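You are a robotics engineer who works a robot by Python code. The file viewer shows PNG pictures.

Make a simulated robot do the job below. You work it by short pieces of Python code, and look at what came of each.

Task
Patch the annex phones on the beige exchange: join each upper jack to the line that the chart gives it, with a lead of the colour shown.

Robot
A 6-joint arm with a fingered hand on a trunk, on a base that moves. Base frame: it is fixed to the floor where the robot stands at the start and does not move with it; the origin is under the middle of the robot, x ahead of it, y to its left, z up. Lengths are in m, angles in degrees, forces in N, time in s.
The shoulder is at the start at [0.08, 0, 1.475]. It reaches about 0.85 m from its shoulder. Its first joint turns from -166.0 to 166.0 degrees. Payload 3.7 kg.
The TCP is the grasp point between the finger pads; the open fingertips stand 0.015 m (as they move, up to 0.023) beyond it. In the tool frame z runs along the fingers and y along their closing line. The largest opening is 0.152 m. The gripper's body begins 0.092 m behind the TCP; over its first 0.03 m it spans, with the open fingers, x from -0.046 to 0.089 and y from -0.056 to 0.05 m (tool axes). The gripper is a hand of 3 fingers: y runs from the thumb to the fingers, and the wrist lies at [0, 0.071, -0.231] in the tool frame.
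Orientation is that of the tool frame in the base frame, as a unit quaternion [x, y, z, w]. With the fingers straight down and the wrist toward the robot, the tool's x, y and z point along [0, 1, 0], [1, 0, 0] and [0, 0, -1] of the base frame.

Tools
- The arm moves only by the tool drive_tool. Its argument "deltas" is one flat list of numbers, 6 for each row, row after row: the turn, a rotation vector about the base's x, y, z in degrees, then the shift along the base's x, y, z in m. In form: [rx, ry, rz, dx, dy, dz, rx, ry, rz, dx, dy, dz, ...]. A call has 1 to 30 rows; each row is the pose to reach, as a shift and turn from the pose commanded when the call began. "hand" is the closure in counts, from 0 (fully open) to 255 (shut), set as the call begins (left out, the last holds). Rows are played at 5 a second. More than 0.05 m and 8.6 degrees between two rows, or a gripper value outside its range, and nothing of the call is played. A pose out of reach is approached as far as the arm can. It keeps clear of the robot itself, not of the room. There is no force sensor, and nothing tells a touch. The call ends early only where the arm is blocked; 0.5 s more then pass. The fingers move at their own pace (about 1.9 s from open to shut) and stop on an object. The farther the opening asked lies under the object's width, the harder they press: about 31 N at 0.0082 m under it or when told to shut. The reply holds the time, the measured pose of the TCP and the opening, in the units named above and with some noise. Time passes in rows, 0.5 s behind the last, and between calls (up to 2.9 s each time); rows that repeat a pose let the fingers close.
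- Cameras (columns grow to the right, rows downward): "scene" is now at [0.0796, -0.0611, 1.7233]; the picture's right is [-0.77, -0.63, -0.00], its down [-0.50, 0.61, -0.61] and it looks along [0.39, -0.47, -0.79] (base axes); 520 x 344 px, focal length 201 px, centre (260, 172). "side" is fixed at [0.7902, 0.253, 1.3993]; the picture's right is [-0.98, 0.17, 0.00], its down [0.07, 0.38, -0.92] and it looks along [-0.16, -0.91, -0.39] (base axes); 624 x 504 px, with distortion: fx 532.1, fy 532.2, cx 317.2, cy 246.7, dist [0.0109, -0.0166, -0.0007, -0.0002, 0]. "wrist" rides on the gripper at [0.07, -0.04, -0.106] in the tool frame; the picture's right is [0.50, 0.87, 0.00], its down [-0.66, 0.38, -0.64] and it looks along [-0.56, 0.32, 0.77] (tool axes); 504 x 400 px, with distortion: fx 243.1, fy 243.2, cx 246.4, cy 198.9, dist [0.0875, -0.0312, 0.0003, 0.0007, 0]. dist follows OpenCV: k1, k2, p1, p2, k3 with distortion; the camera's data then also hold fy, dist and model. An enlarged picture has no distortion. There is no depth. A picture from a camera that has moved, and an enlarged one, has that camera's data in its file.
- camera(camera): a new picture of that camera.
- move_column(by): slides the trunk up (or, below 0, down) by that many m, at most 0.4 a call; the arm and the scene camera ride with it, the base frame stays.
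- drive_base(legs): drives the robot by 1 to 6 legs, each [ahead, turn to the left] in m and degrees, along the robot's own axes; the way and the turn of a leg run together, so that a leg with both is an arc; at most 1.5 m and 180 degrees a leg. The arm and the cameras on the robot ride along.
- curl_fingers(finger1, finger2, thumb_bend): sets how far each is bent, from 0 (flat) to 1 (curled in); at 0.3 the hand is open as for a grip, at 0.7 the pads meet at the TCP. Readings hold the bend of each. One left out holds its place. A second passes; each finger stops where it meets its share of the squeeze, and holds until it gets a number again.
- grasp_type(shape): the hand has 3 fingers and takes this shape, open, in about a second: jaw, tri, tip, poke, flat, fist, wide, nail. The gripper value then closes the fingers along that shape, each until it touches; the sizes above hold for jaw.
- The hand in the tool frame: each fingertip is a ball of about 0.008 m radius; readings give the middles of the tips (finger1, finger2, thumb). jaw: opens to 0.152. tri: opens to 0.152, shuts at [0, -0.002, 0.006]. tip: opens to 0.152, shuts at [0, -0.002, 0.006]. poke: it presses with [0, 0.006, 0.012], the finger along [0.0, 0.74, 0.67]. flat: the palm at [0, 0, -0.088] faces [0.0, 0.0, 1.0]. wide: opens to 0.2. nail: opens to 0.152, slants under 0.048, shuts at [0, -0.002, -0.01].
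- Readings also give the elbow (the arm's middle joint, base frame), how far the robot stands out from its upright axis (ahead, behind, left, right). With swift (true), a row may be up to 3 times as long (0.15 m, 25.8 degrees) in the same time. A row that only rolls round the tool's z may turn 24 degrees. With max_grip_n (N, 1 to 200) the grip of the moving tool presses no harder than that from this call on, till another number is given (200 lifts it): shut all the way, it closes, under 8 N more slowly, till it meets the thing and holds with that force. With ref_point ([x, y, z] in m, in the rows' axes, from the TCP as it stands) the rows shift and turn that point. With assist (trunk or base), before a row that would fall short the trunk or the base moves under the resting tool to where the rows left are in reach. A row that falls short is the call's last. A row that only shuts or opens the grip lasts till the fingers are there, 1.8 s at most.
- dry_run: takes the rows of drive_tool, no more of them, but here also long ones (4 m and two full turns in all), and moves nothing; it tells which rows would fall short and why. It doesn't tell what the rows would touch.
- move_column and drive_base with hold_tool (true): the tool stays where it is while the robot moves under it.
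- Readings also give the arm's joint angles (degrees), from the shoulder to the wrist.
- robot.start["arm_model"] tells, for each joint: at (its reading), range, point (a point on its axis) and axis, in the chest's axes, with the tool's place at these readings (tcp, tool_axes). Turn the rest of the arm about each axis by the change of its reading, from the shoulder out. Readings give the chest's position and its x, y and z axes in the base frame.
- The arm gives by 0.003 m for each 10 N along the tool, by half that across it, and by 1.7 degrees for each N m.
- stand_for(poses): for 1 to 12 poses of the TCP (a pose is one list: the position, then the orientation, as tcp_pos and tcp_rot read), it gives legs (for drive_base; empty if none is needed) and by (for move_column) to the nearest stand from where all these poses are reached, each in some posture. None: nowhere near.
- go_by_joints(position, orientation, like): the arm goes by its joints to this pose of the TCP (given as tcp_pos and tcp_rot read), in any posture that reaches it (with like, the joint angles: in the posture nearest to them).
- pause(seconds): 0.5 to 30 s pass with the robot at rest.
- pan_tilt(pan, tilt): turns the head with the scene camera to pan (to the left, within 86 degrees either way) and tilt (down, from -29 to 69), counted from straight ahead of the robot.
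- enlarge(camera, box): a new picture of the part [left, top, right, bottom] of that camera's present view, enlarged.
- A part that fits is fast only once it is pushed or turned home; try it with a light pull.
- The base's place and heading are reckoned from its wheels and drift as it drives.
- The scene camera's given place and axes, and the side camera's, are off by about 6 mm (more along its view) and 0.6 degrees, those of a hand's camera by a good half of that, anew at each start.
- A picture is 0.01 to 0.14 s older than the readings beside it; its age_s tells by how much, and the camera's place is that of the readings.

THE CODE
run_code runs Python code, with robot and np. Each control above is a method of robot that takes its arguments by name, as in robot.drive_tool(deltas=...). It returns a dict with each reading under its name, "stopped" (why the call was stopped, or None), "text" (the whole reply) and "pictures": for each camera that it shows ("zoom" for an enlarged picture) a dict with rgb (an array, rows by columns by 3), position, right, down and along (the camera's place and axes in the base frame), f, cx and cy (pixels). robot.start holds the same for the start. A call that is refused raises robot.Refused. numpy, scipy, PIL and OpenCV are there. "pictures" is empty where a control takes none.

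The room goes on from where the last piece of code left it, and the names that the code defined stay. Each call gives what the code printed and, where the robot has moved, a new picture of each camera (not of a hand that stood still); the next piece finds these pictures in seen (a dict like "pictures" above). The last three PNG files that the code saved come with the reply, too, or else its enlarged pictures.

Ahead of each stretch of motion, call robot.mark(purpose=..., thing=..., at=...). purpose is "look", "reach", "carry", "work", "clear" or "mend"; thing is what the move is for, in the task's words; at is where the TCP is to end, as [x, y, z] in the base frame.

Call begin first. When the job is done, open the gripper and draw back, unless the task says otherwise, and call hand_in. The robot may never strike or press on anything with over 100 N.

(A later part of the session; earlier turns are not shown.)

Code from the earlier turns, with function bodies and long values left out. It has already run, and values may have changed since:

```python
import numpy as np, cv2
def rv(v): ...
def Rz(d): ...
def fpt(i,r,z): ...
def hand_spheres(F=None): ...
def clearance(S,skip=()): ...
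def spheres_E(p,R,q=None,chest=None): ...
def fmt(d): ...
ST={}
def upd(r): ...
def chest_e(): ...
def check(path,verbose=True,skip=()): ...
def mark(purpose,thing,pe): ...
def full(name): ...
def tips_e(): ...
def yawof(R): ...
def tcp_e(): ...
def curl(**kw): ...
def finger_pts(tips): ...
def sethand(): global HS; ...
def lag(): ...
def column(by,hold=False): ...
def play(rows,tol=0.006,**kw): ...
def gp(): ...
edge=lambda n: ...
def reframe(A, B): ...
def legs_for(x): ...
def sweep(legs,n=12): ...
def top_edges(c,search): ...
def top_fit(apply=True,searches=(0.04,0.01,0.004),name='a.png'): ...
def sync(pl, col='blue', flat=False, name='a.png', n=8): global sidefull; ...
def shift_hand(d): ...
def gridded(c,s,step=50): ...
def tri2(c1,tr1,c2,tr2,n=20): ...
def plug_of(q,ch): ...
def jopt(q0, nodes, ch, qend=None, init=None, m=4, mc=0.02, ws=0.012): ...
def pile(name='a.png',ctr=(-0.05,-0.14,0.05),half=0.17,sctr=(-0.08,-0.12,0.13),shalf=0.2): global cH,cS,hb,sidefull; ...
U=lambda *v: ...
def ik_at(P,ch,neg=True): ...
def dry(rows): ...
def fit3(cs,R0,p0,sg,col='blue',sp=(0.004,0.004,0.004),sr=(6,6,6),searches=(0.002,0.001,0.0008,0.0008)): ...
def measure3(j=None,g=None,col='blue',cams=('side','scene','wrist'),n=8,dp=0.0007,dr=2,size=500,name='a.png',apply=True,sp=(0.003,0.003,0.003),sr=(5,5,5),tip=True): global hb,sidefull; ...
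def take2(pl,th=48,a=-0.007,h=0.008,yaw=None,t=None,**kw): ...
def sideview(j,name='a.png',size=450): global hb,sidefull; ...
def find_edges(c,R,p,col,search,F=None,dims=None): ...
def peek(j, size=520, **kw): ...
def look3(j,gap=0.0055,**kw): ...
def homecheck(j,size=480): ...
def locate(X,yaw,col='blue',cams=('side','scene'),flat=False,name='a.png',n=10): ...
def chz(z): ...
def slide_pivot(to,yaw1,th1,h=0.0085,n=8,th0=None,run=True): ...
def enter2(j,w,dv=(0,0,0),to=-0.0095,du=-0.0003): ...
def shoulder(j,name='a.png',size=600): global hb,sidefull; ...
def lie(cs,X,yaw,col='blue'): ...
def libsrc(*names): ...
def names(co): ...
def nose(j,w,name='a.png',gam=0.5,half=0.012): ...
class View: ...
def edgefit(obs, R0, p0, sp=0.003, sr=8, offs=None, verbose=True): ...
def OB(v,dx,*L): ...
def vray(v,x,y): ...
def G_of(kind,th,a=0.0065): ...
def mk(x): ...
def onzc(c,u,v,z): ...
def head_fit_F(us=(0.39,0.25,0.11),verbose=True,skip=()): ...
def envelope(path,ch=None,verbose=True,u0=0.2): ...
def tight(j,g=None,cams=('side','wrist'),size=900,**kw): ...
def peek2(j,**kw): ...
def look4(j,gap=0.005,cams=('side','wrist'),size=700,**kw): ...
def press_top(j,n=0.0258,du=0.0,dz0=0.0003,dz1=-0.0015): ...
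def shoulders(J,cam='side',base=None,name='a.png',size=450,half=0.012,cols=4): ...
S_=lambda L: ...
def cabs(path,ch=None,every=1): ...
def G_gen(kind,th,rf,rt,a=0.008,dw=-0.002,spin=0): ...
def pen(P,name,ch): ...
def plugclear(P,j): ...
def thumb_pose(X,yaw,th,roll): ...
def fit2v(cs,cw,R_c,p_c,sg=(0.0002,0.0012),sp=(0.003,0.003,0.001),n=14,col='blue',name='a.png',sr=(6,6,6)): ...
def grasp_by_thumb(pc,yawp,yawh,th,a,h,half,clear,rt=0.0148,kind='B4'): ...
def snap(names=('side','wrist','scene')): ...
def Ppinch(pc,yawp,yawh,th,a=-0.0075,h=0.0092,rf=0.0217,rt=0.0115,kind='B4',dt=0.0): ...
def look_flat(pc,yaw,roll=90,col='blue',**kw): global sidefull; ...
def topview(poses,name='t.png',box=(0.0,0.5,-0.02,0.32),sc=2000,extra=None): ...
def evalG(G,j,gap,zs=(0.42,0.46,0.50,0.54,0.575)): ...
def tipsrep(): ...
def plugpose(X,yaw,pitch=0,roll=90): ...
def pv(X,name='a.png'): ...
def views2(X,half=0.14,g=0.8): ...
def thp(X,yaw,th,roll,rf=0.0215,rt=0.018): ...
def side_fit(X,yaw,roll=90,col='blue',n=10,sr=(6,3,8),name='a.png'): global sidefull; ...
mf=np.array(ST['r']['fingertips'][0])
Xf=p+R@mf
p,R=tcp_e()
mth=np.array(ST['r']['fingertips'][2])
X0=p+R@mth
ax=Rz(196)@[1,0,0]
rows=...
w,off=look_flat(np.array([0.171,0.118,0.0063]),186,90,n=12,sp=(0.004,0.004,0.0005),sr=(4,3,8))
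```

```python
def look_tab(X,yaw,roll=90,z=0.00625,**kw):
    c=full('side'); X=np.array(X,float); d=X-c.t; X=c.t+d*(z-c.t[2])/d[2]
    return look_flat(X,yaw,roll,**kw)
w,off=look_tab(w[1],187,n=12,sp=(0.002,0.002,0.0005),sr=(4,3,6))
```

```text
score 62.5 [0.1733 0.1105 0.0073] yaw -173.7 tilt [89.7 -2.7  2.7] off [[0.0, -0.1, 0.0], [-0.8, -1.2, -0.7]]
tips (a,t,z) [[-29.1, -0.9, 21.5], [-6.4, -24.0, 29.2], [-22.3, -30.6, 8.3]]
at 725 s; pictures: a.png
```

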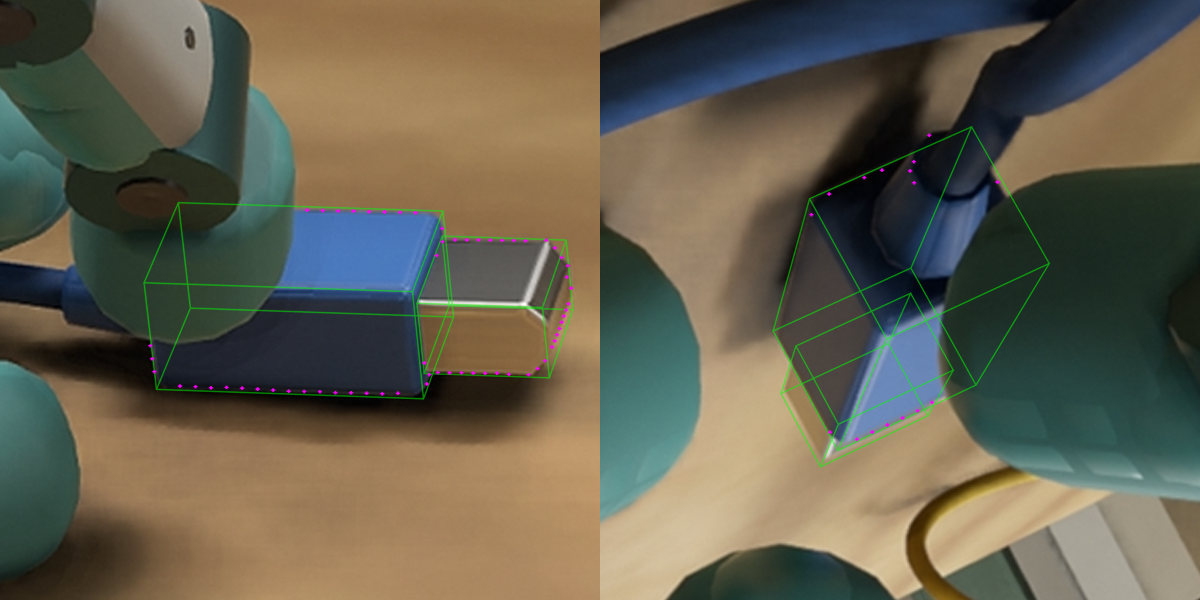

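```python
shift_hand(off); pc=w[1]*[1,1,0]; yp=yawof(w[0])%360; Rp=Rz(yp)
mth=np.array([0,-0.0195,0.0066]); TT=np.array([ST['r']['fingertips'][0],ST['r']['fingertips'][1],mth]); HS=hand_spheres(finger_pts(TT))
p,R=tcp_e(); print(p+R@mth)
def thq(a,t,z,yaw,th,roll): return thp(pc+Rp@[a,t,z],yaw,th,roll,rf=0.022,rt=0.0195)
rows=[thq(-0.022,-0.032,0.012,196.5,45,22),thq(-0.015,-0.027,0.0135,198,46,21),thq(-0.008,-0.0215,0.013,199.5,47,19),thq(-0.0035,-0.0182,0.011,200,47,15),thq(-0.0028,-0.0177,0.0097,200,47,9),thq(-0.0028,-0.018,0.0092,200,47,4),thq(-0.0028,-0.0185,0.009,200,47,0.5)]
for P in rows: print(((TT@P[1].T+P[0]-pc)@Rp*1e3).round(1).tolist(),cabs([P]))
for z in (0.52,0.53,0.54,0.5475): print(z,[None if ik_at(P,chz(z)) is None else ik_at(P,chz(z))[[2,4]].round().tolist() for P in rows])
print((rows[-1][0]+rows[-1][1]@[0.07,-0.04,-0.106]).round(3))
```

```text
[0.1931 0.1457 0.0053]
[[-28.4, 0.5, 26.7], [-5.4, -21.8, 35.8], [-22.0, -32.0, 12.0]] {'D': -6, 'C': 10, 'E': 2, 'F': 7, 'B': 2}
[[-22.3, 5.6, 27.6], [0.9, -16.1, 37.4], [-15.0, -27.0, 13.5]] {'D': -8, 'C': 7, 'E': 2, 'F': 5, 'B': -3}
[[-16.3, 11.4, 25.9], [7.2, -9.6, 36.9], [-8.0, -21.5, 13.0]] {'D': -2, 'C': 3, 'E': 0, 'F': 0, 'B': -5}
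[[-12.3, 15.4, 21.5], [11.2, -4.6, 34.3], [-3.5, -18.2, 11.0]] {'D': 1, 'C': 1, 'E': 0, 'F': -6, 'B': -5}
[[-11.8, 16.8, 16.5], [11.3, -1.7, 31.9], [-2.8, -17.7, 9.7]] {'D': -6, 'C': -1, 'E': -5, 'F': -9, 'B': -7}
[[-11.9, 16.9, 12.9], [10.8, -0.2, 30.2], [-2.8, -18.0, 9.2]] {'D': -14, 'C': -3, 'E': -5, 'F': -10, 'B': -8}
[[-11.9, 16.6, 10.5], [10.5, 0.5, 29.1], [-2.8, -18.5, 9.0]] {'D': -19, 'C': -3, 'E': -9, 'F': -10, 'B': -8}
0.52 [[78.0, -111.0], [76.0, -111.0], [73.0, -110.0], [67.0, -111.0], [57.0, -112.0], [47.0, -112.0], [38.0, -111.0]]
0.53 [[76.0, -109.0], [74.0, -109.0], [71.0, -108.0], [65.0, -109.0], [54.0, -110.0], [43.0, -109.0], [33.0, -107.0]]
0.54 [[74.0, -107.0], [72.0, -107.0], [68.0, -106.0], [62.0, -107.0], [51.0, -107.0], [39.0, -106.0], [25.0, -102.0]]
0.5475 [[72.0, -105.0], [70.0, -105.0], [67.0, -105.0], [60.0, -105.0], [49.0, -105.0], [35.0, -104.0], None]
[0.303 0.157 0.035]
at 725 s; pictures: none, as the robot has not moved
```

```python
rows=[thq(-0.022,-0.032,0.012,197,45,22),thq(-0.015,-0.027,0.0135,199,46,21),thq(-0.007,-0.0215,0.013,201,47,19),thq(-0.002,-0.0182,0.011,202,47,15),thq(-0.0014,-0.0177,0.0097,202,47,9),thq(-0.0014,-0.0178,0.0092,202,47,3.5),thq(-0.0014,-0.018,0.009,202,47,-1.2)]
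mark('reach','blue lead for 403-L6, second plug',rows[-1][0])
column(-0.018,True); p,R=tcp_e(); play([(p+[0,0,0.004],R)]); curl(thumb_bend=0.65); tipsrep(); sethand()
if check(rows)[0]:
    play(rows); lag(); w,off=look_flat(w[1],yp,90,n=12,sp=(0.003,0.003,0.001),sr=(5,4,8)); snap(('wrist',))
```

```text
[0.63, 0.66, 0.65] [[18.8, 11.5, 6.0], [-14.3, 7.7, 6.0], [0.3, -18.4, 5.9]] apart 35.2
ok qmin [ -14.   22.   29.  -24. -110.   37.] qmax [ -12.   45.   76.  -19. -106.   45.] end [ -13.   45.   29.  -24. -106.   40.] jump 15.7 {'table': 1, 'exch': 63, 'chart': 176, 'plugs': 40}
lag mm [-1.1  0.1  0.6] rot [-0.3  0.   0.5] tips [[0.0188, 0.0115, 0.006], [-0.0143, 0.0077, 0.006], [0.0003, -0.0184, 0.0059]]
score 67.3 [0.1728 0.1114 0.0081] yaw -176.7 tilt [89.5 -5.4  5.4] off [[-0.1, -0.0, -0.0], [1.7, 0.6, -0.0]]
tips (a,t,z) [[-14.8, 16.5, 9.4], [8.9, 3.0, 28.6], [-3.2, -16.7, 9.7]]
at 729 s; pictures: scene, wrist, side, a.png, wrist.png
```

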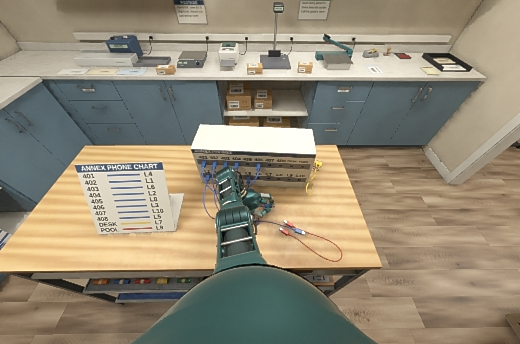

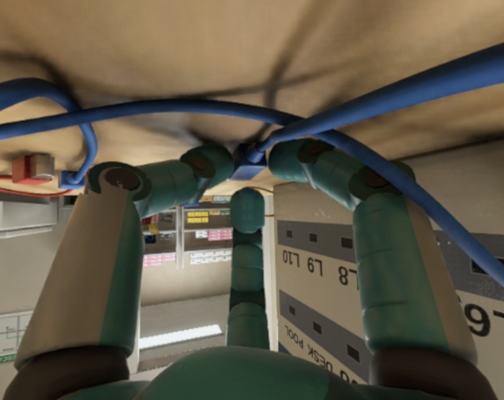

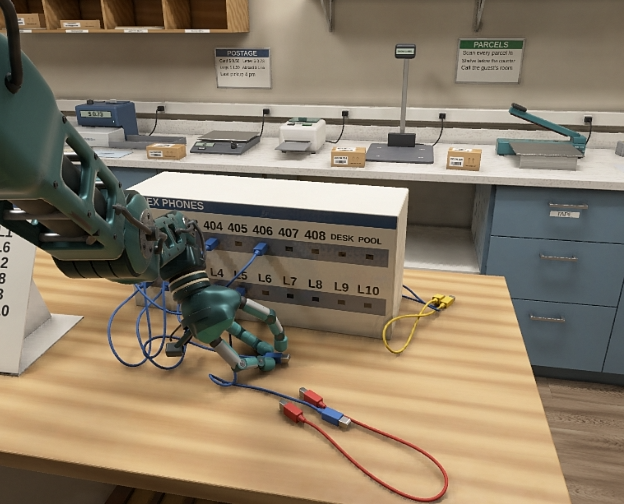

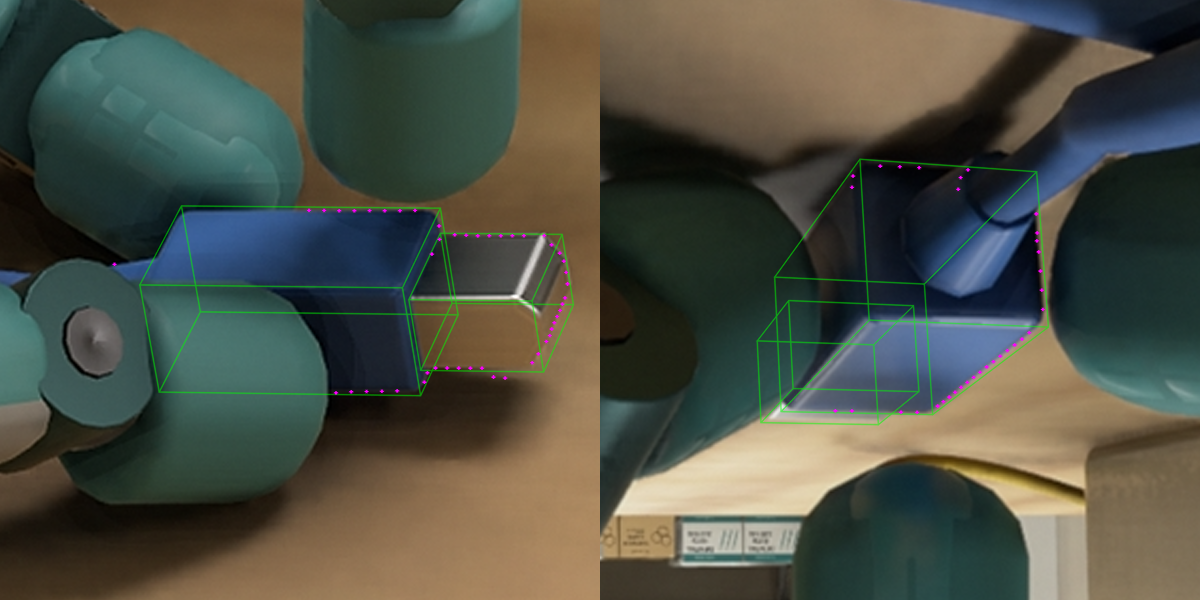

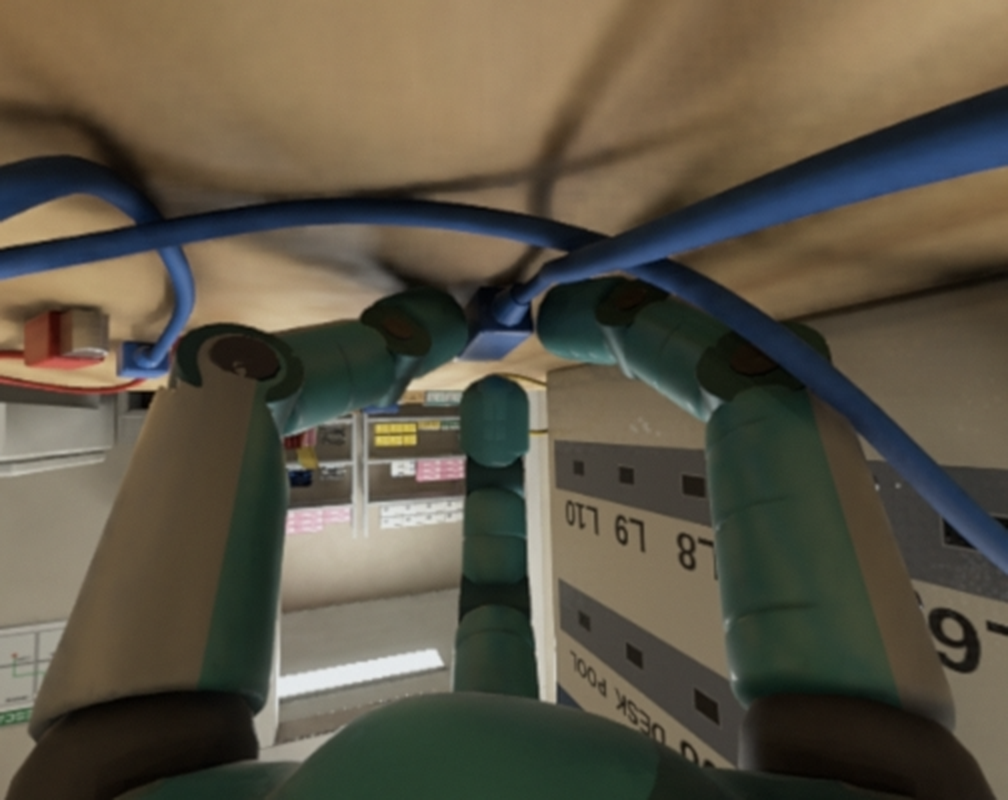

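```python
shift_hand(off); p,R=tcp_e()
TTf=np.array([fpt(0,0.0208,0.0062),fpt(1,0.0162,0.006),fpt(2,0.0095,0.008)]); HS=hand_spheres(finger_pts(TTf)); M=TTf[[0,2]].mean(0)
for dth in (0,4):
  for rot in (10,20,28):
    for sg in (1,-1):
        Rin=rv([0,0,sg*np.radians(-rot)])@R.T@rv(-Rz(202)@[0,np.radians(-dth),0])@w[0]
        az=np.degrees(np.arctan2(-Rin[1,2],-Rin[0,2]))
        if sg==1:
            G=(Rin,M+Rin[:,0]*0.0065-Rin[:,1]*0.002); P,ok=evalG(G,'L6',-0.008,zs=(0.53,))
            print(dth,rot,'az',round(az),'theta',round(np.degrees(np.arcsin(Rin[2,0]))),ok,plugclear(P,'406'),plugclear(P,'L5'),cabs([P])['D'],fmt(clearance(spheres_E(*P,None,chest_e()))))
sethand()
```

```text
0 10 az 62 theta 37 [[-0.0, 28.0, 78.0, -22.0, -88.0, -56.0]] (-1, 17) (16, 10) 1 {'table': 55, 'exch': -6, 'chart': 308, 'plugs': -2}
0 20 az 52 theta 37 [[1.0, 30.0, 76.0, -18.0, -92.0, -49.0]] (8, 17) (15, 10) -2 {'table': 54, 'exch': -6, 'chart': 306, 'plugs': 8}
0 28 az 44 theta 37 [[2.0, 31.0, 74.0, -14.0, -95.0, -43.0]] (16, 17) (14, 10) -6 {'table': 53, 'exch': -5, 'chart': 306, 'plugs': 10}
4 10 az 61 theta 41 [[0.0, 25.0, 81.0, -21.0, -84.0, -54.0]] (1, 17) (16, 10) 5 {'table': 55, 'exch': -3, 'chart': 308, 'plugs': 0}
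4 20 az 51 theta 41 [[1.0, 27.0, 79.0, -17.0, -89.0, -48.0]] (10, 17) (15, 10) 1 {'table': 54, 'exch': -3, 'chart': 307, 'plugs': 9}
4 28 az 43 theta 41 [[2.0, 28.0, 78.0, -13.0, -92.0, -43.0]] (18, 17) (14, 10) -1 {'table': 53, 'exch': -3, 'chart': 306, 'plugs': 10}
at 729 s; pictures: none, as the robot has not moved
```

```python
p,R=tcp_e(); TT=np.array(ST['r']['fingertips']); mt=TT[[0,2]].mean(0); m_=p+R@mt; T=tips_e(); tl=(T[0]-T[2])/np.linalg.norm(T[0]-T[2])
R2=rv(-tl*np.radians(5))@R; print('z axis',R[:,2].round(2),R2[:,2].round(2))
P=(m_+Rz(184)@[0.0015,0,-0.0005]-R2@mt,R2)
for z in (0.50,0.51,0.52,0.53): print(z,None if ik_at(P,chz(z)) is None else ik_at(P,chz(z)).round(),ik_at((p,R),chz(z)).round())
print((P[0]+P[1]@[0.07,-0.04,-0.106]).round(3),fmt(clearance(spheres_E(*P,None,chest_e()))))
```

```text
z axis [-0.68 -0.28 -0.68] [-0.73 -0.3  -0.62]
0.5 [ -15.   41.   41.  -29. -114.   38.] [ -13.   40.   45.  -26. -116.   34.]
0.51 [ -15.   42.   36.  -28. -111.   40.] [ -13.   41.   41.  -25. -114.   36.]
0.52 [ -15.   44.   30.  -27. -107.   42.] [ -13.   42.   36.  -25. -111.   37.]
0.53 [ -15.   47.   20.  -27. -101.   45.] [ -13.   44.   31.  -24. -107.   39.]
[0.302 0.162 0.022] {'table': 0, 'exch': 78, 'chart': 198, 'plugs': 53}
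at 729 s; pictures: none, as the robot has not moved
```

```python
column(-0.014,True)
rows=[(m_+Rz(184)@[0.0007,0,0]-rv(-tl*np.radians(2.5))@R@mt,rv(-tl*np.radians(2.5))@R),P]
if check(rows)[0]:
    play(rows); curl(finger2=0.678); tipsrep(); sethand(); lag()
    w,off=look_flat(w[1],183,90,n=12,sp=(0.002,0.002,0.001),sr=(5,6,6)); snap(('wrist',))
```

```text
ok qmin [ -15.   42.   34.  -28. -111.   39.] qmax [ -14.   43.   37.  -26. -109.   41.] end [ -15.   43.   34.  -28. -109.   41.] jump 3.6 {'table': 0, 'exch': 66, 'chart': 160, 'plugs': 40}
[0.63, 0.67, 0.65] [[18.8, 11.5, 6.0], [-12.6, 7.0, 6.7], [0.3, -18.4, 5.9]] apart 35.2
lag mm [-0.8 -0.5  0.2] rot [-0.1 -0.4  0.4] tips [[0.0188, 0.0115, 0.006], [-0.0126, 0.007, 0.0067], [0.0003, -0.0184, 0.0059]]
score 58.6 [0.1737 0.1114 0.0077] yaw -178.9 tilt [91.  -6.5  6.7] off [[-0.0, -0.0, 0.0], [0.6, -0.1, -0.5]]
tips (a,t,z) [[-13.6, 16.1, 8.4], [8.2, 3.0, 27.3], [-0.8, -16.7, 8.7]]
at 731 s; pictures: scene, wrist, side, a.png, wrist.png
```

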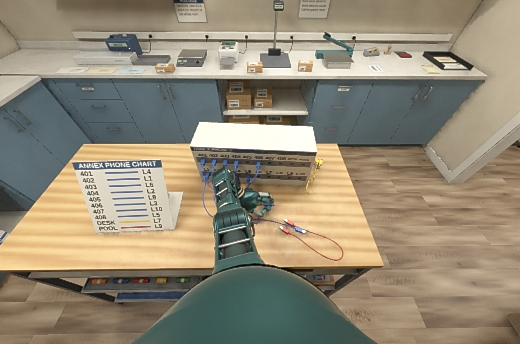

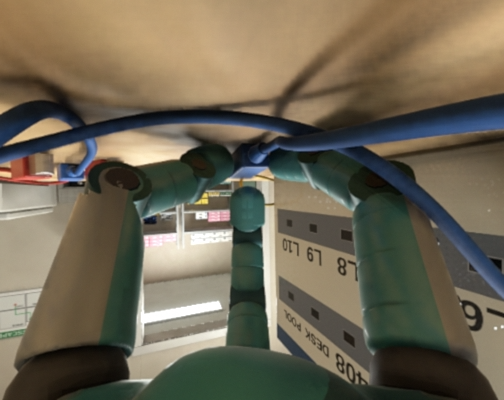

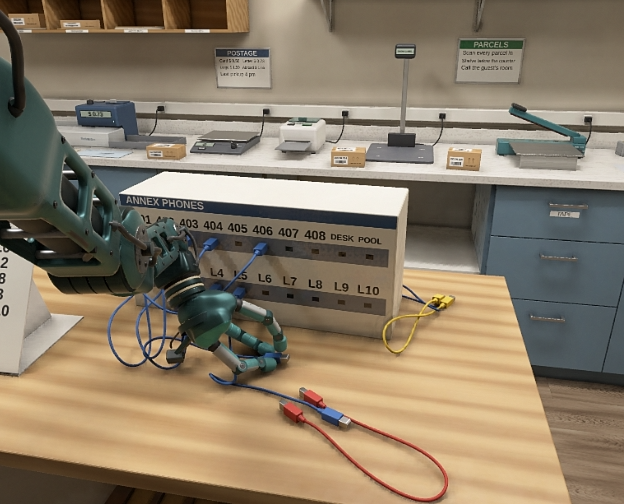

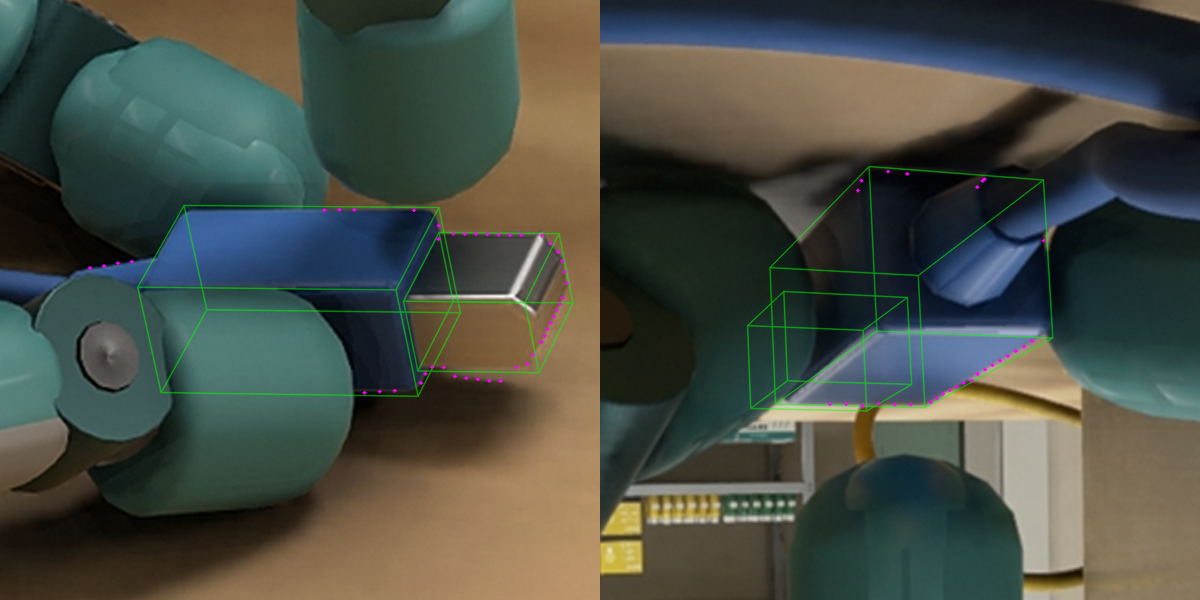

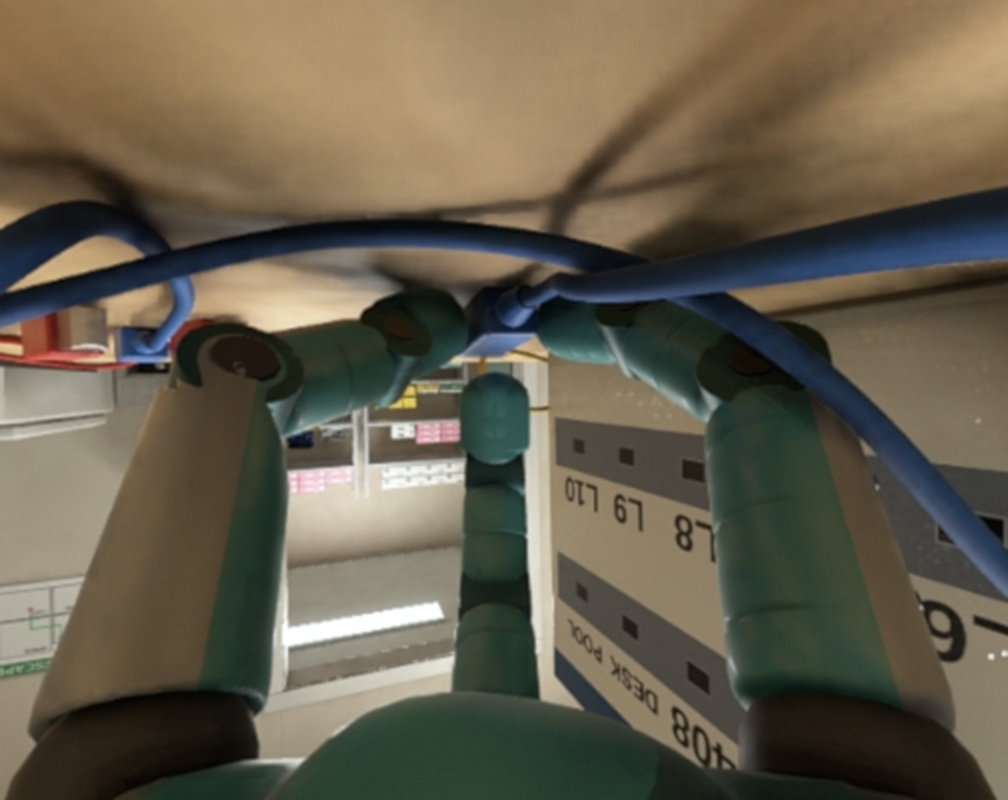

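```python
shift_hand(off)
curl(thumb_bend=0.714); tipsrep()
upd(robot.pause(seconds=0.8)); tipsrep(); sethand()
m_=tips_e()[[0,2]].mean(0); pv(m_+Rz(198)@[0.007,0,0],'b.png')
try: w,off=look_flat(m_+Rz(198)@[0.007,0,-0.001],198,72,n=16,sp=(0.003,0.003,0.003),sr=(12,10,10))
except Exception as e: print(e)
```

```text
[0.62, 0.67, 0.68] [[18.8, 11.2, 7.6], [-12.6, 7.0, 6.7], [-0.4, -8.3, 2.4]] apart 27.9
[0.63, 0.67, 0.68] [[18.8, 11.2, 7.6], [-12.6, 7.0, 6.7], [-0.4, -8.3, 2.4]] apart 27.9
score 49.2 [0.1748 0.1069 0.0084] yaw -160.8 tilt [ 55.7 -10.7   5.7] off [[0.1, -0.0, 0.1], [-1.8, 0.1, -1.7]]
tips (a,t,z) [[-5.5, 14.1, 5.6], [10.0, -5.0, 25.6], [-4.4, -12.5, 13.8]]
at 733 s; pictures: scene, wrist, side, b.png, a.png
```

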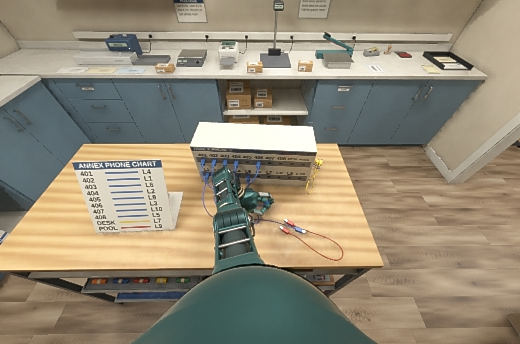

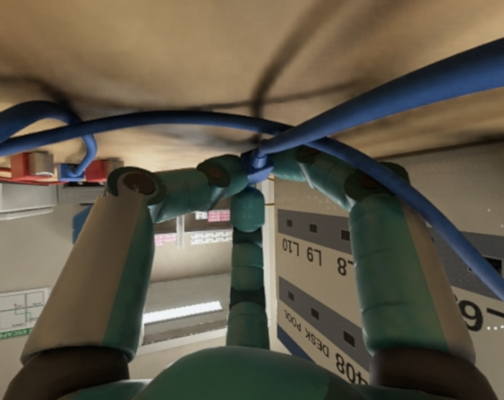

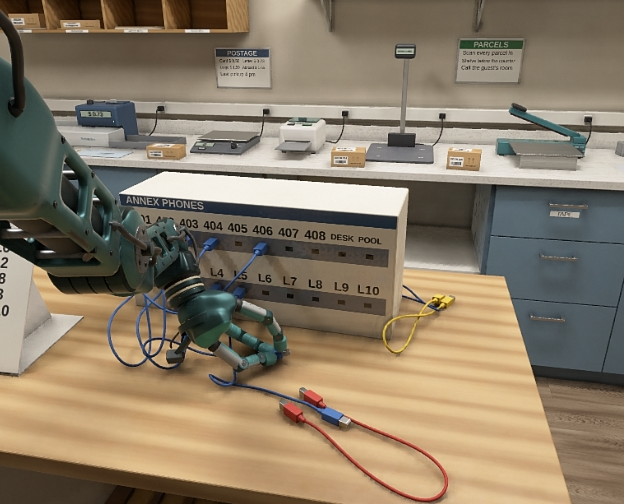

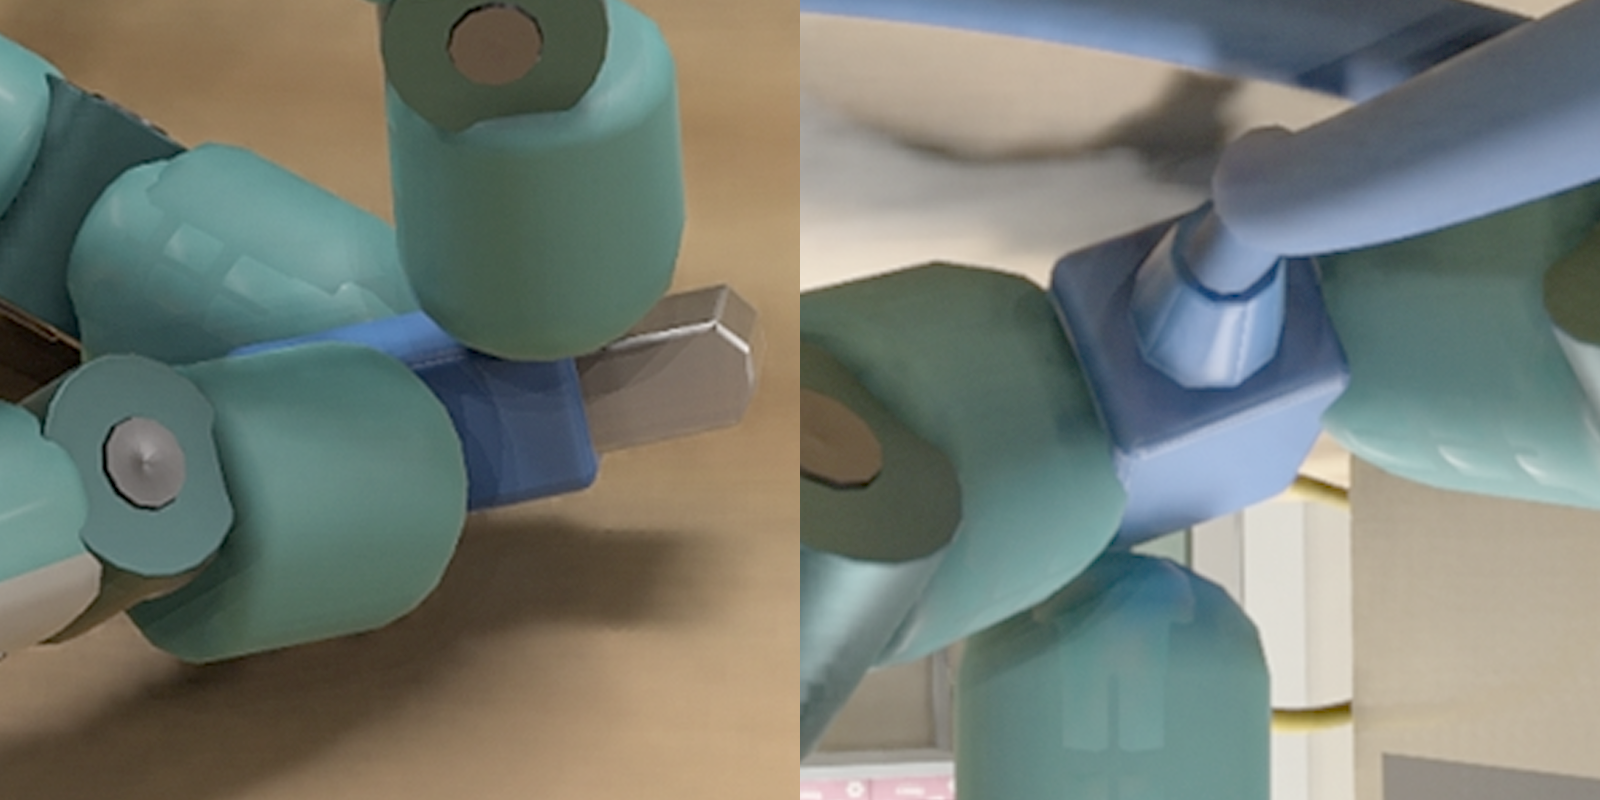

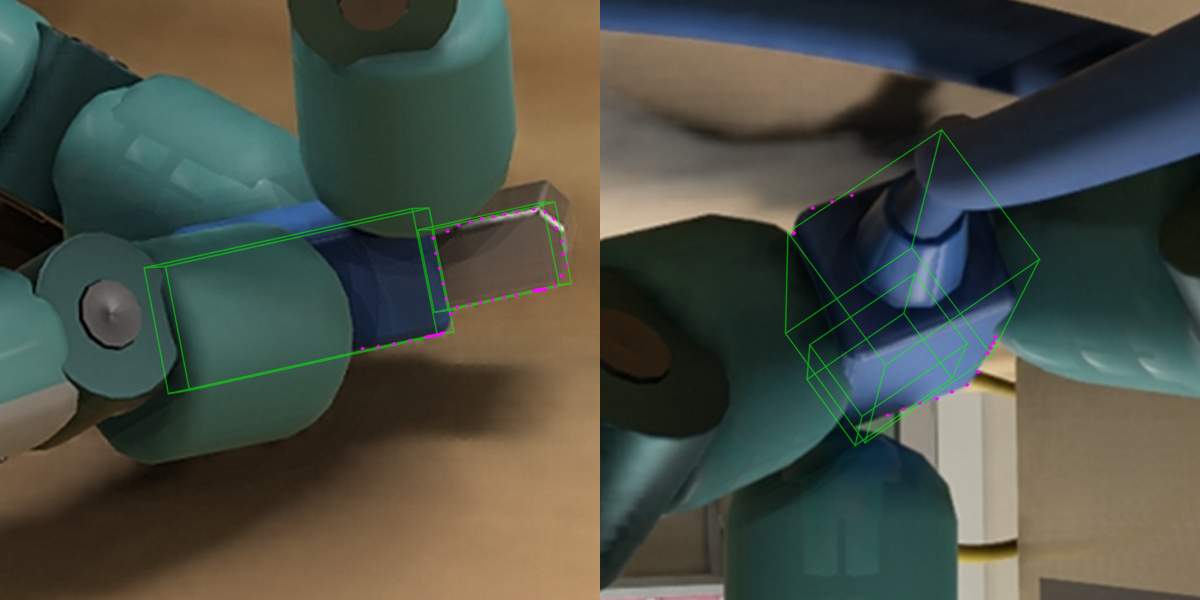

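```python
curl(finger2=0.695); tipsrep()
upd(robot.pause(seconds=0.6)); tipsrep(); sethand()
m_=tips_e()[[0,2]].mean(0); pv(m_+Rz(198)@[0.007,0,0],'b.png')
try: w,off=look_flat(m_+Rz(198)@[0.006,0,-0.001],200,70,n=16,sp=(0.003,0.003,0.003),sr=(5,10,8))
except Exception as e: print(e)
```

```text
[0.64, 0.69, 0.64] [[15.4, 8.2, 7.6], [-9.2, 5.0, 5.9], [0.5, -13.6, 3.0]] apart 26.8
[0.63, 0.69, 0.67] [[19.4, 10.8, 5.9], [-9.2, 5.0, 5.9], [-0.1, -9.3, 2.2]] apart 28.2
need at least one array to concatenate
at 735 s; pictures: scene, wrist, side, b.png
```

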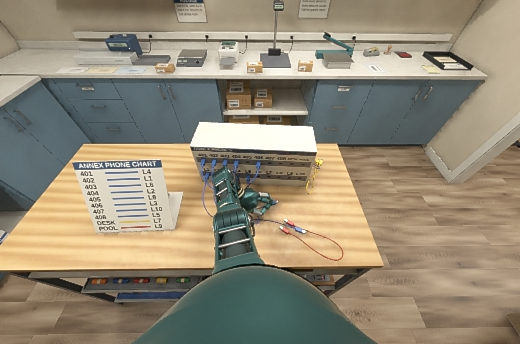

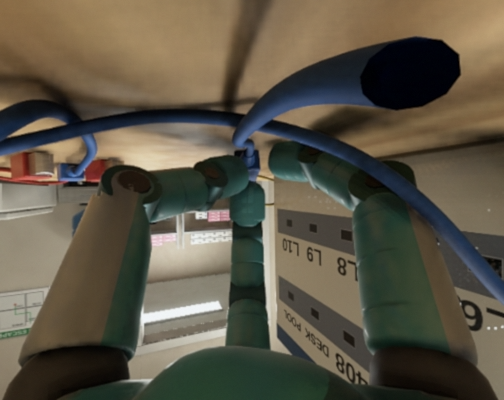

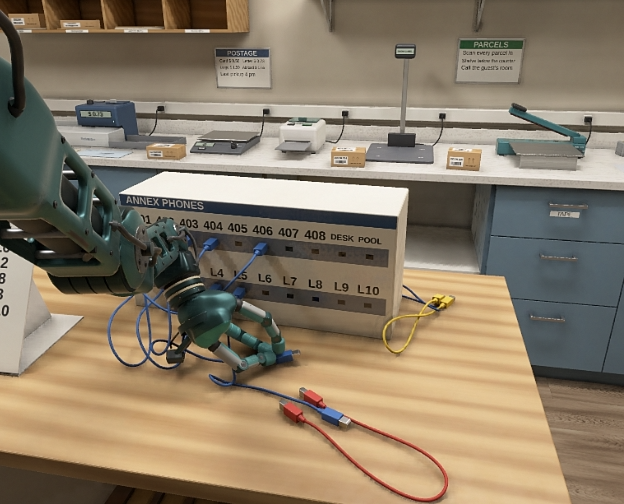

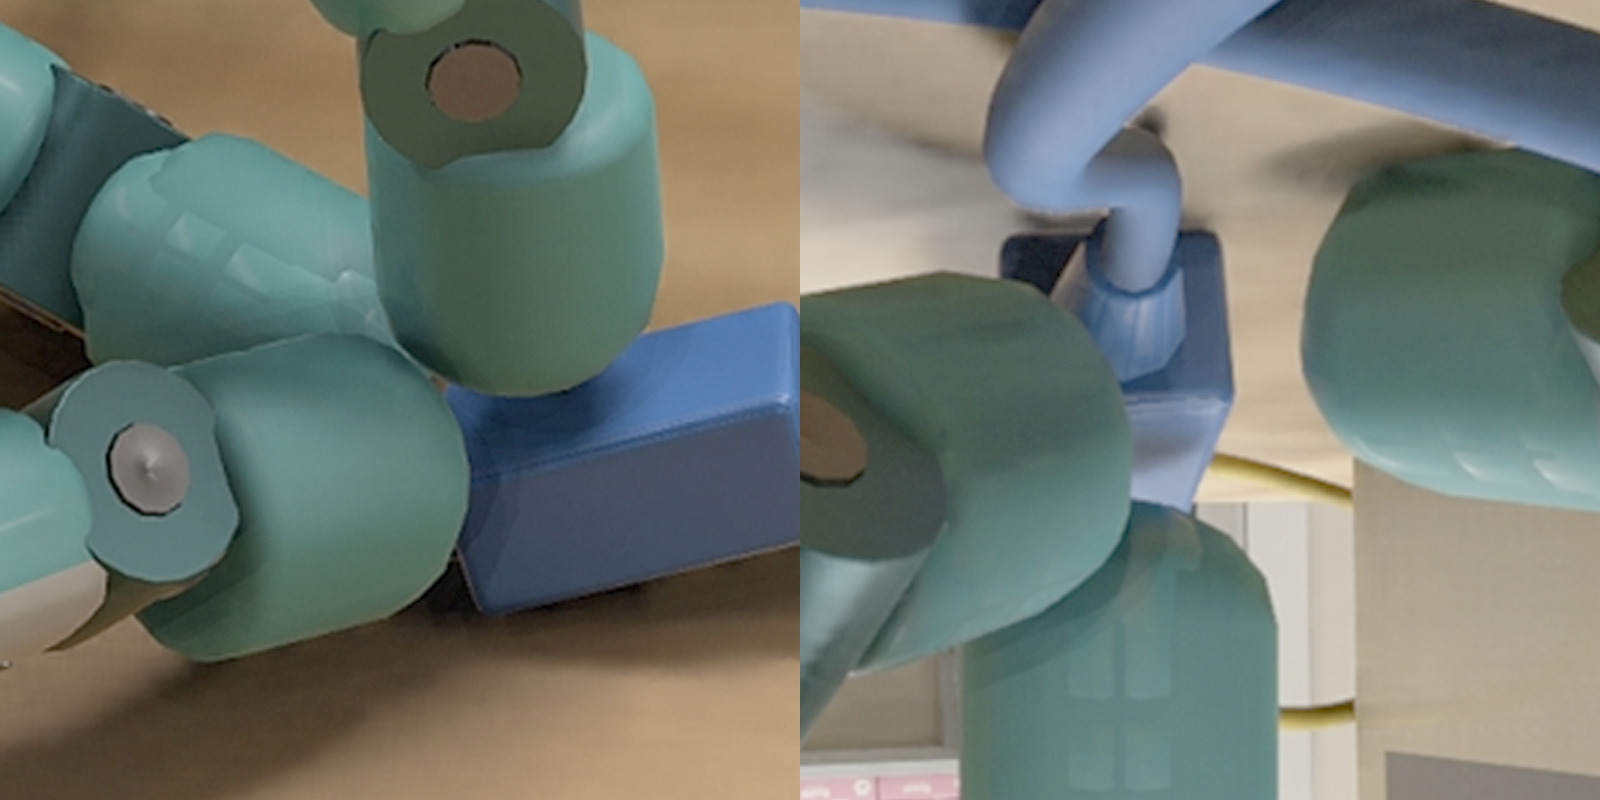

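```python
curl(finger2=0.668,thumb_bend=0.655); tipsrep(); sethand()
try: w,off=look_tab(np.array([0.158,0.104,0.0075]),198,z=0.0075,n=16,sp=(0.004,0.003,0.001),sr=(5,8,8))
except Exception as e: print(e)
snap(('wrist',))
```

```text
[0.63, 0.66, 0.65] [[19.4, 10.8, 5.9], [-14.2, 8.4, 6.1], [0.1, -17.2, 5.9]] apart 34.0
score 79.0 [0.1589 0.1075 0.009 ] yaw -166.0 tilt [ 90.3 -11.7  11.8] off [[0.1, -0.1, -0.0], [-1.3, -0.5, -0.2]]
tips (a,t,z) [[-24.1, 18.4, 7.5], [-4.4, 1.5, 29.1], [-18.1, -15.0, 9.1]]
at 736 s; pictures: scene, wrist, side, a.png, wrist.png
```

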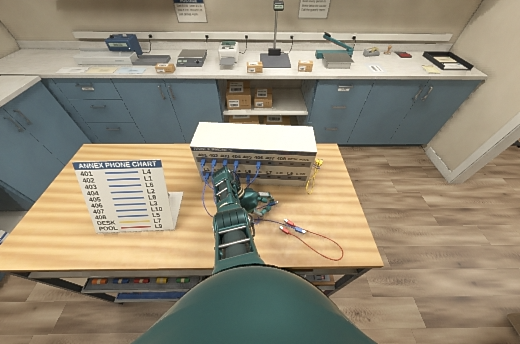

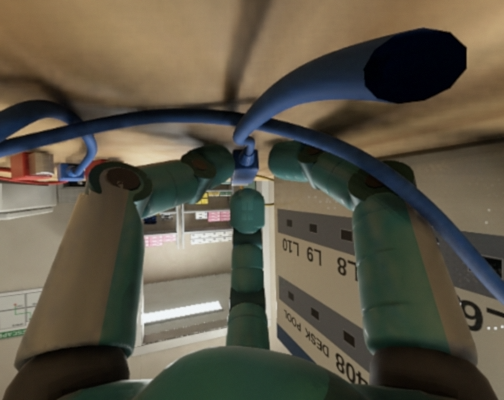

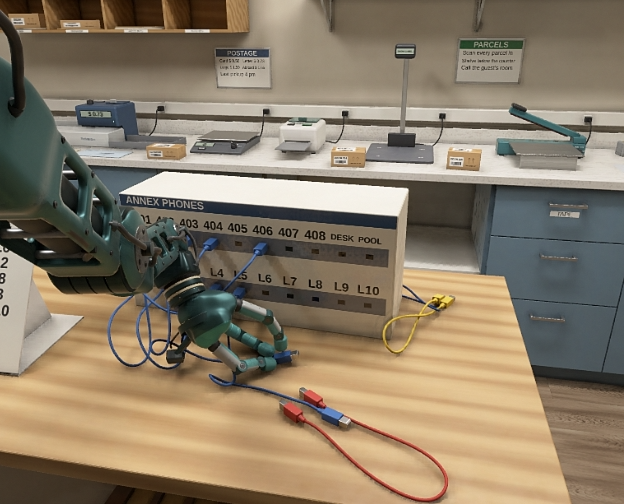

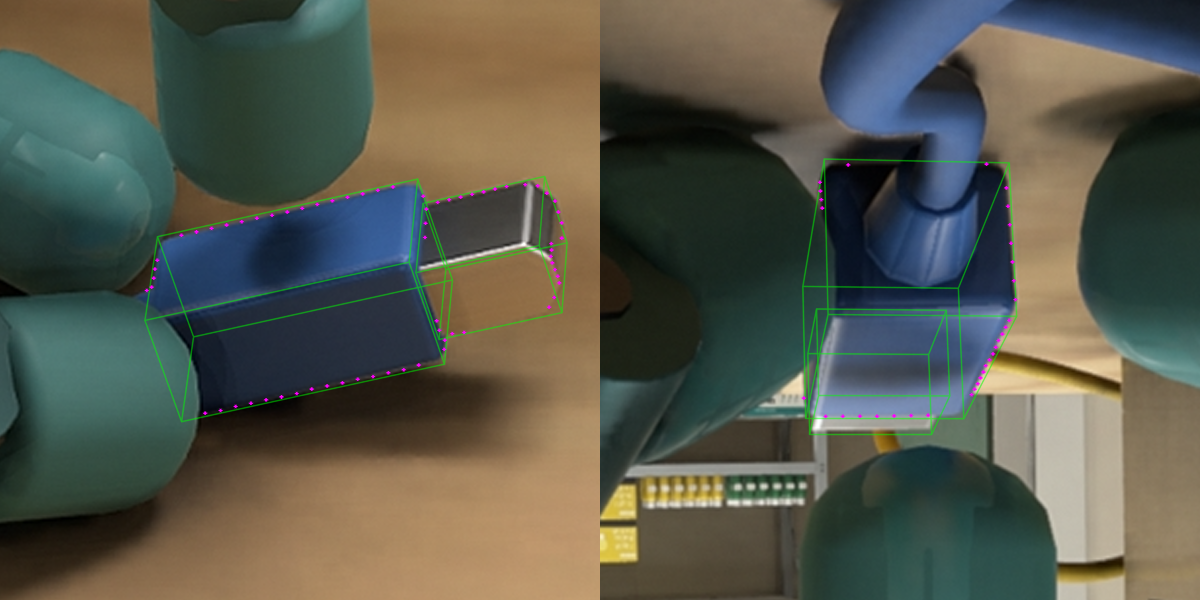

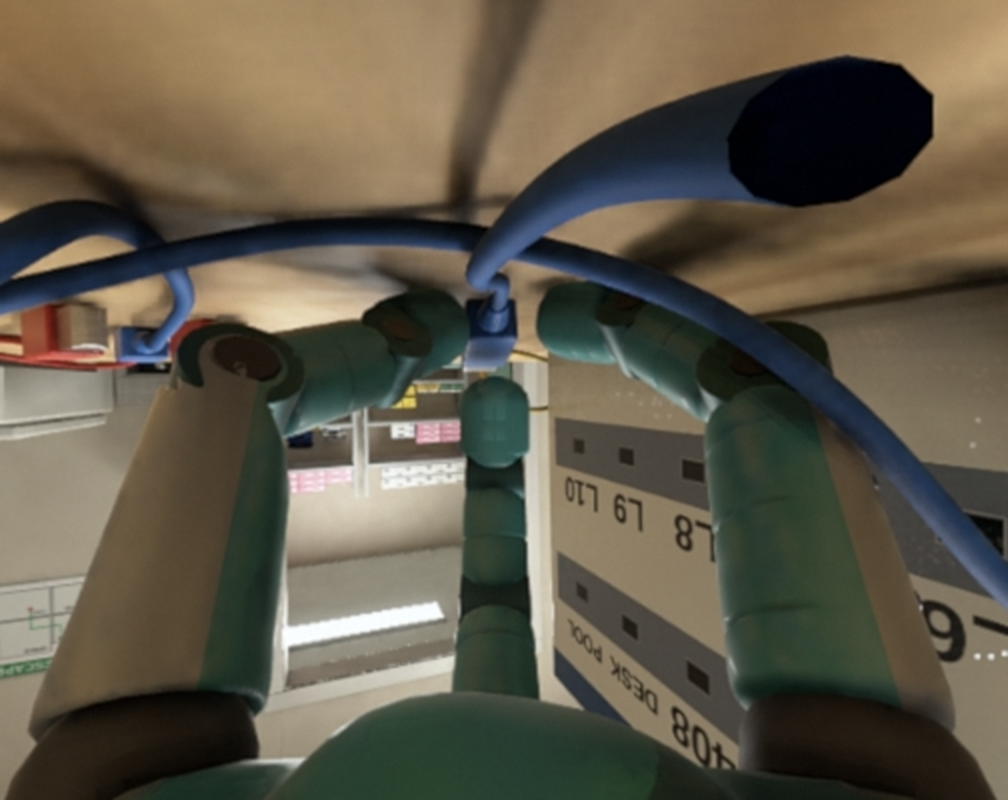

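```python
shift_hand(off); pc=w[1]*[1,1,0]; yp=yawof(w[0])%360; Rp=Rz(yp)
curl(finger1=0.644,finger2=0.688,thumb_bend=0.646); tipsrep(); sethand(); TT=np.array(ST['r']['fingertips']); mth=TT[2]
rf_=np.linalg.norm(TT[0,:2]); rt_=np.linalg.norm(TT[2,:2])
def thq(a,t,z,yaw,th,roll): return thp(pc+Rp@[a,t,z],yaw,th,roll,rf=rf_,rt=rt_)
rows=[thq(-0.0185,-0.0178,0.0095,200,50,0),thq(-0.014,-0.0175,0.0095,199,48,0),thq(-0.0105,-0.0175,0.0092,198,45,0),thq(-0.009,-0.0175,0.009,198,42,0),thq(-0.0085,-0.0175,0.0088,198,39,0)]
for P in [tcp_e()]+rows: print(((TT@P[1].T+P[0]-pc)@Rp*1e3).round(1).tolist())
for z in (0.50,0.51,chest_e()[1][2],0.525): print(z,[None if ik_at(P,chz(z)) is None else ik_at(P,chz(z))[[2,4]].round().tolist() for P in rows])
```

```text
[0.64, 0.68, 0.64] [[16.6, 9.6, 6.5], [-11.7, 5.9, 5.7], [-0.7, -18.3, 6.7]] apart 32.8
[[-22.2, 16.1, 8.6], [-6.7, 0.4, 26.6], [-17.2, -16.3, 8.7]]
[[-22.9, 14.7, 9.6], [-7.1, -1.4, 27.0], [-18.5, -17.8, 9.5]]
[[-17.9, 15.1, 9.6], [-1.7, -1.2, 26.6], [-14.0, -17.5, 9.5]]
[[-13.8, 15.2, 9.3], [2.9, -1.4, 25.5], [-10.5, -17.5, 9.2]]
[[-12.3, 15.2, 9.2], [5.3, -1.3, 24.6], [-9.0, -17.5, 9.0]]
[[-11.8, 15.2, 9.1], [6.6, -1.3, 23.5], [-8.5, -17.5, 8.8]]
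0.5 [[42.0, -115.0], [42.0, -115.0], [43.0, -116.0], [45.0, -117.0], [46.0, -118.0]]
0.51 [[38.0, -112.0], [38.0, -112.0], [39.0, -113.0], [41.0, -115.0], [43.0, -116.0]]
0.5145165073039906 [[36.0, -111.0], [36.0, -111.0], [37.0, -112.0], [39.0, -113.0], [41.0, -114.0]]
0.525 [[29.0, -106.0], [30.0, -107.0], [31.0, -108.0], [34.0, -110.0], [36.0, -111.0]]
at 737 s; pictures: scene, wrist, side
```

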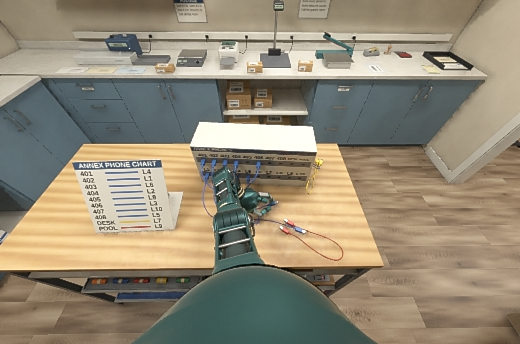

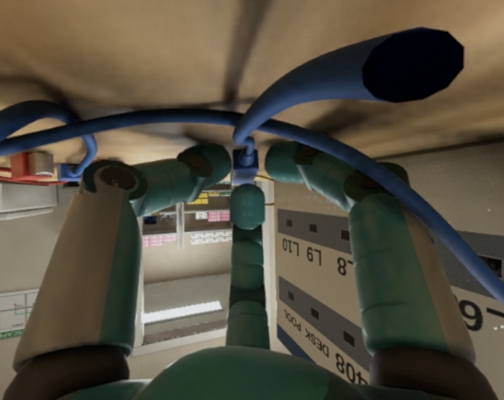

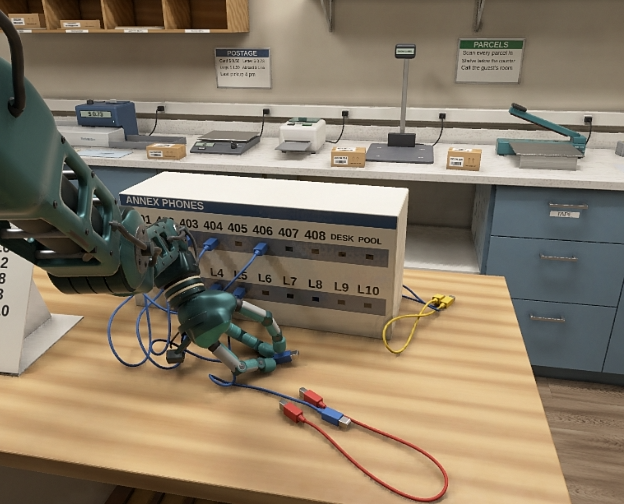

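```python
rows=[thq(-0.0175,-0.0164,0.0095,200,51,0),thq(-0.0135,-0.0165,0.0095,199,50,0),thq(-0.010,-0.0165,0.0092,198,47,0),thq(-0.0085,-0.0165,0.009,198,43,0),thq(-0.008,-0.0165,0.0086,197.5,39,0)]
if check(rows)[0]:
    mark('reach','blue lead for 403-L6, second plug',rows[-1][0]); play(rows); lag()
    w,off=look_flat(w[1]-[0,0,0.002],yp,90,n=14,sp=(0.003,0.003,0.001),sr=(5,8,8)); snap(('wrist',))
```

```text
ok qmin [ -14.   43.   32.  -27. -114.   33.] qmax [  -8.   44.   39.  -19. -109.   41.] end [  -8.   43.   39.  -19. -114.   33.] jump 3.9 {'table': 0, 'exch': 43, 'chart': 165, 'plugs': 32}
lag mm [-1.6  0.4 -0.6] rot [-0.  -0.2  0.1] tips [[0.0166, 0.0096, 0.0065], [-0.0117, 0.0059, 0.0057], [-0.0007, -0.0183, 0.0067]]
score 62.8 [0.1495 0.1077 0.0065] yaw -169.1 tilt [89.7 -1.2  1.2] off [[0.1, -0.0, 0.0], [-0.9, -0.2, -0.2]]
tips (a,t,z) [[-20.2, 17.5, 8.7], [-1.1, 2.0, 23.2], [-15.4, -14.9, 8.4]]
at 739 s; pictures: scene, wrist, side, a.png, wrist.png
```

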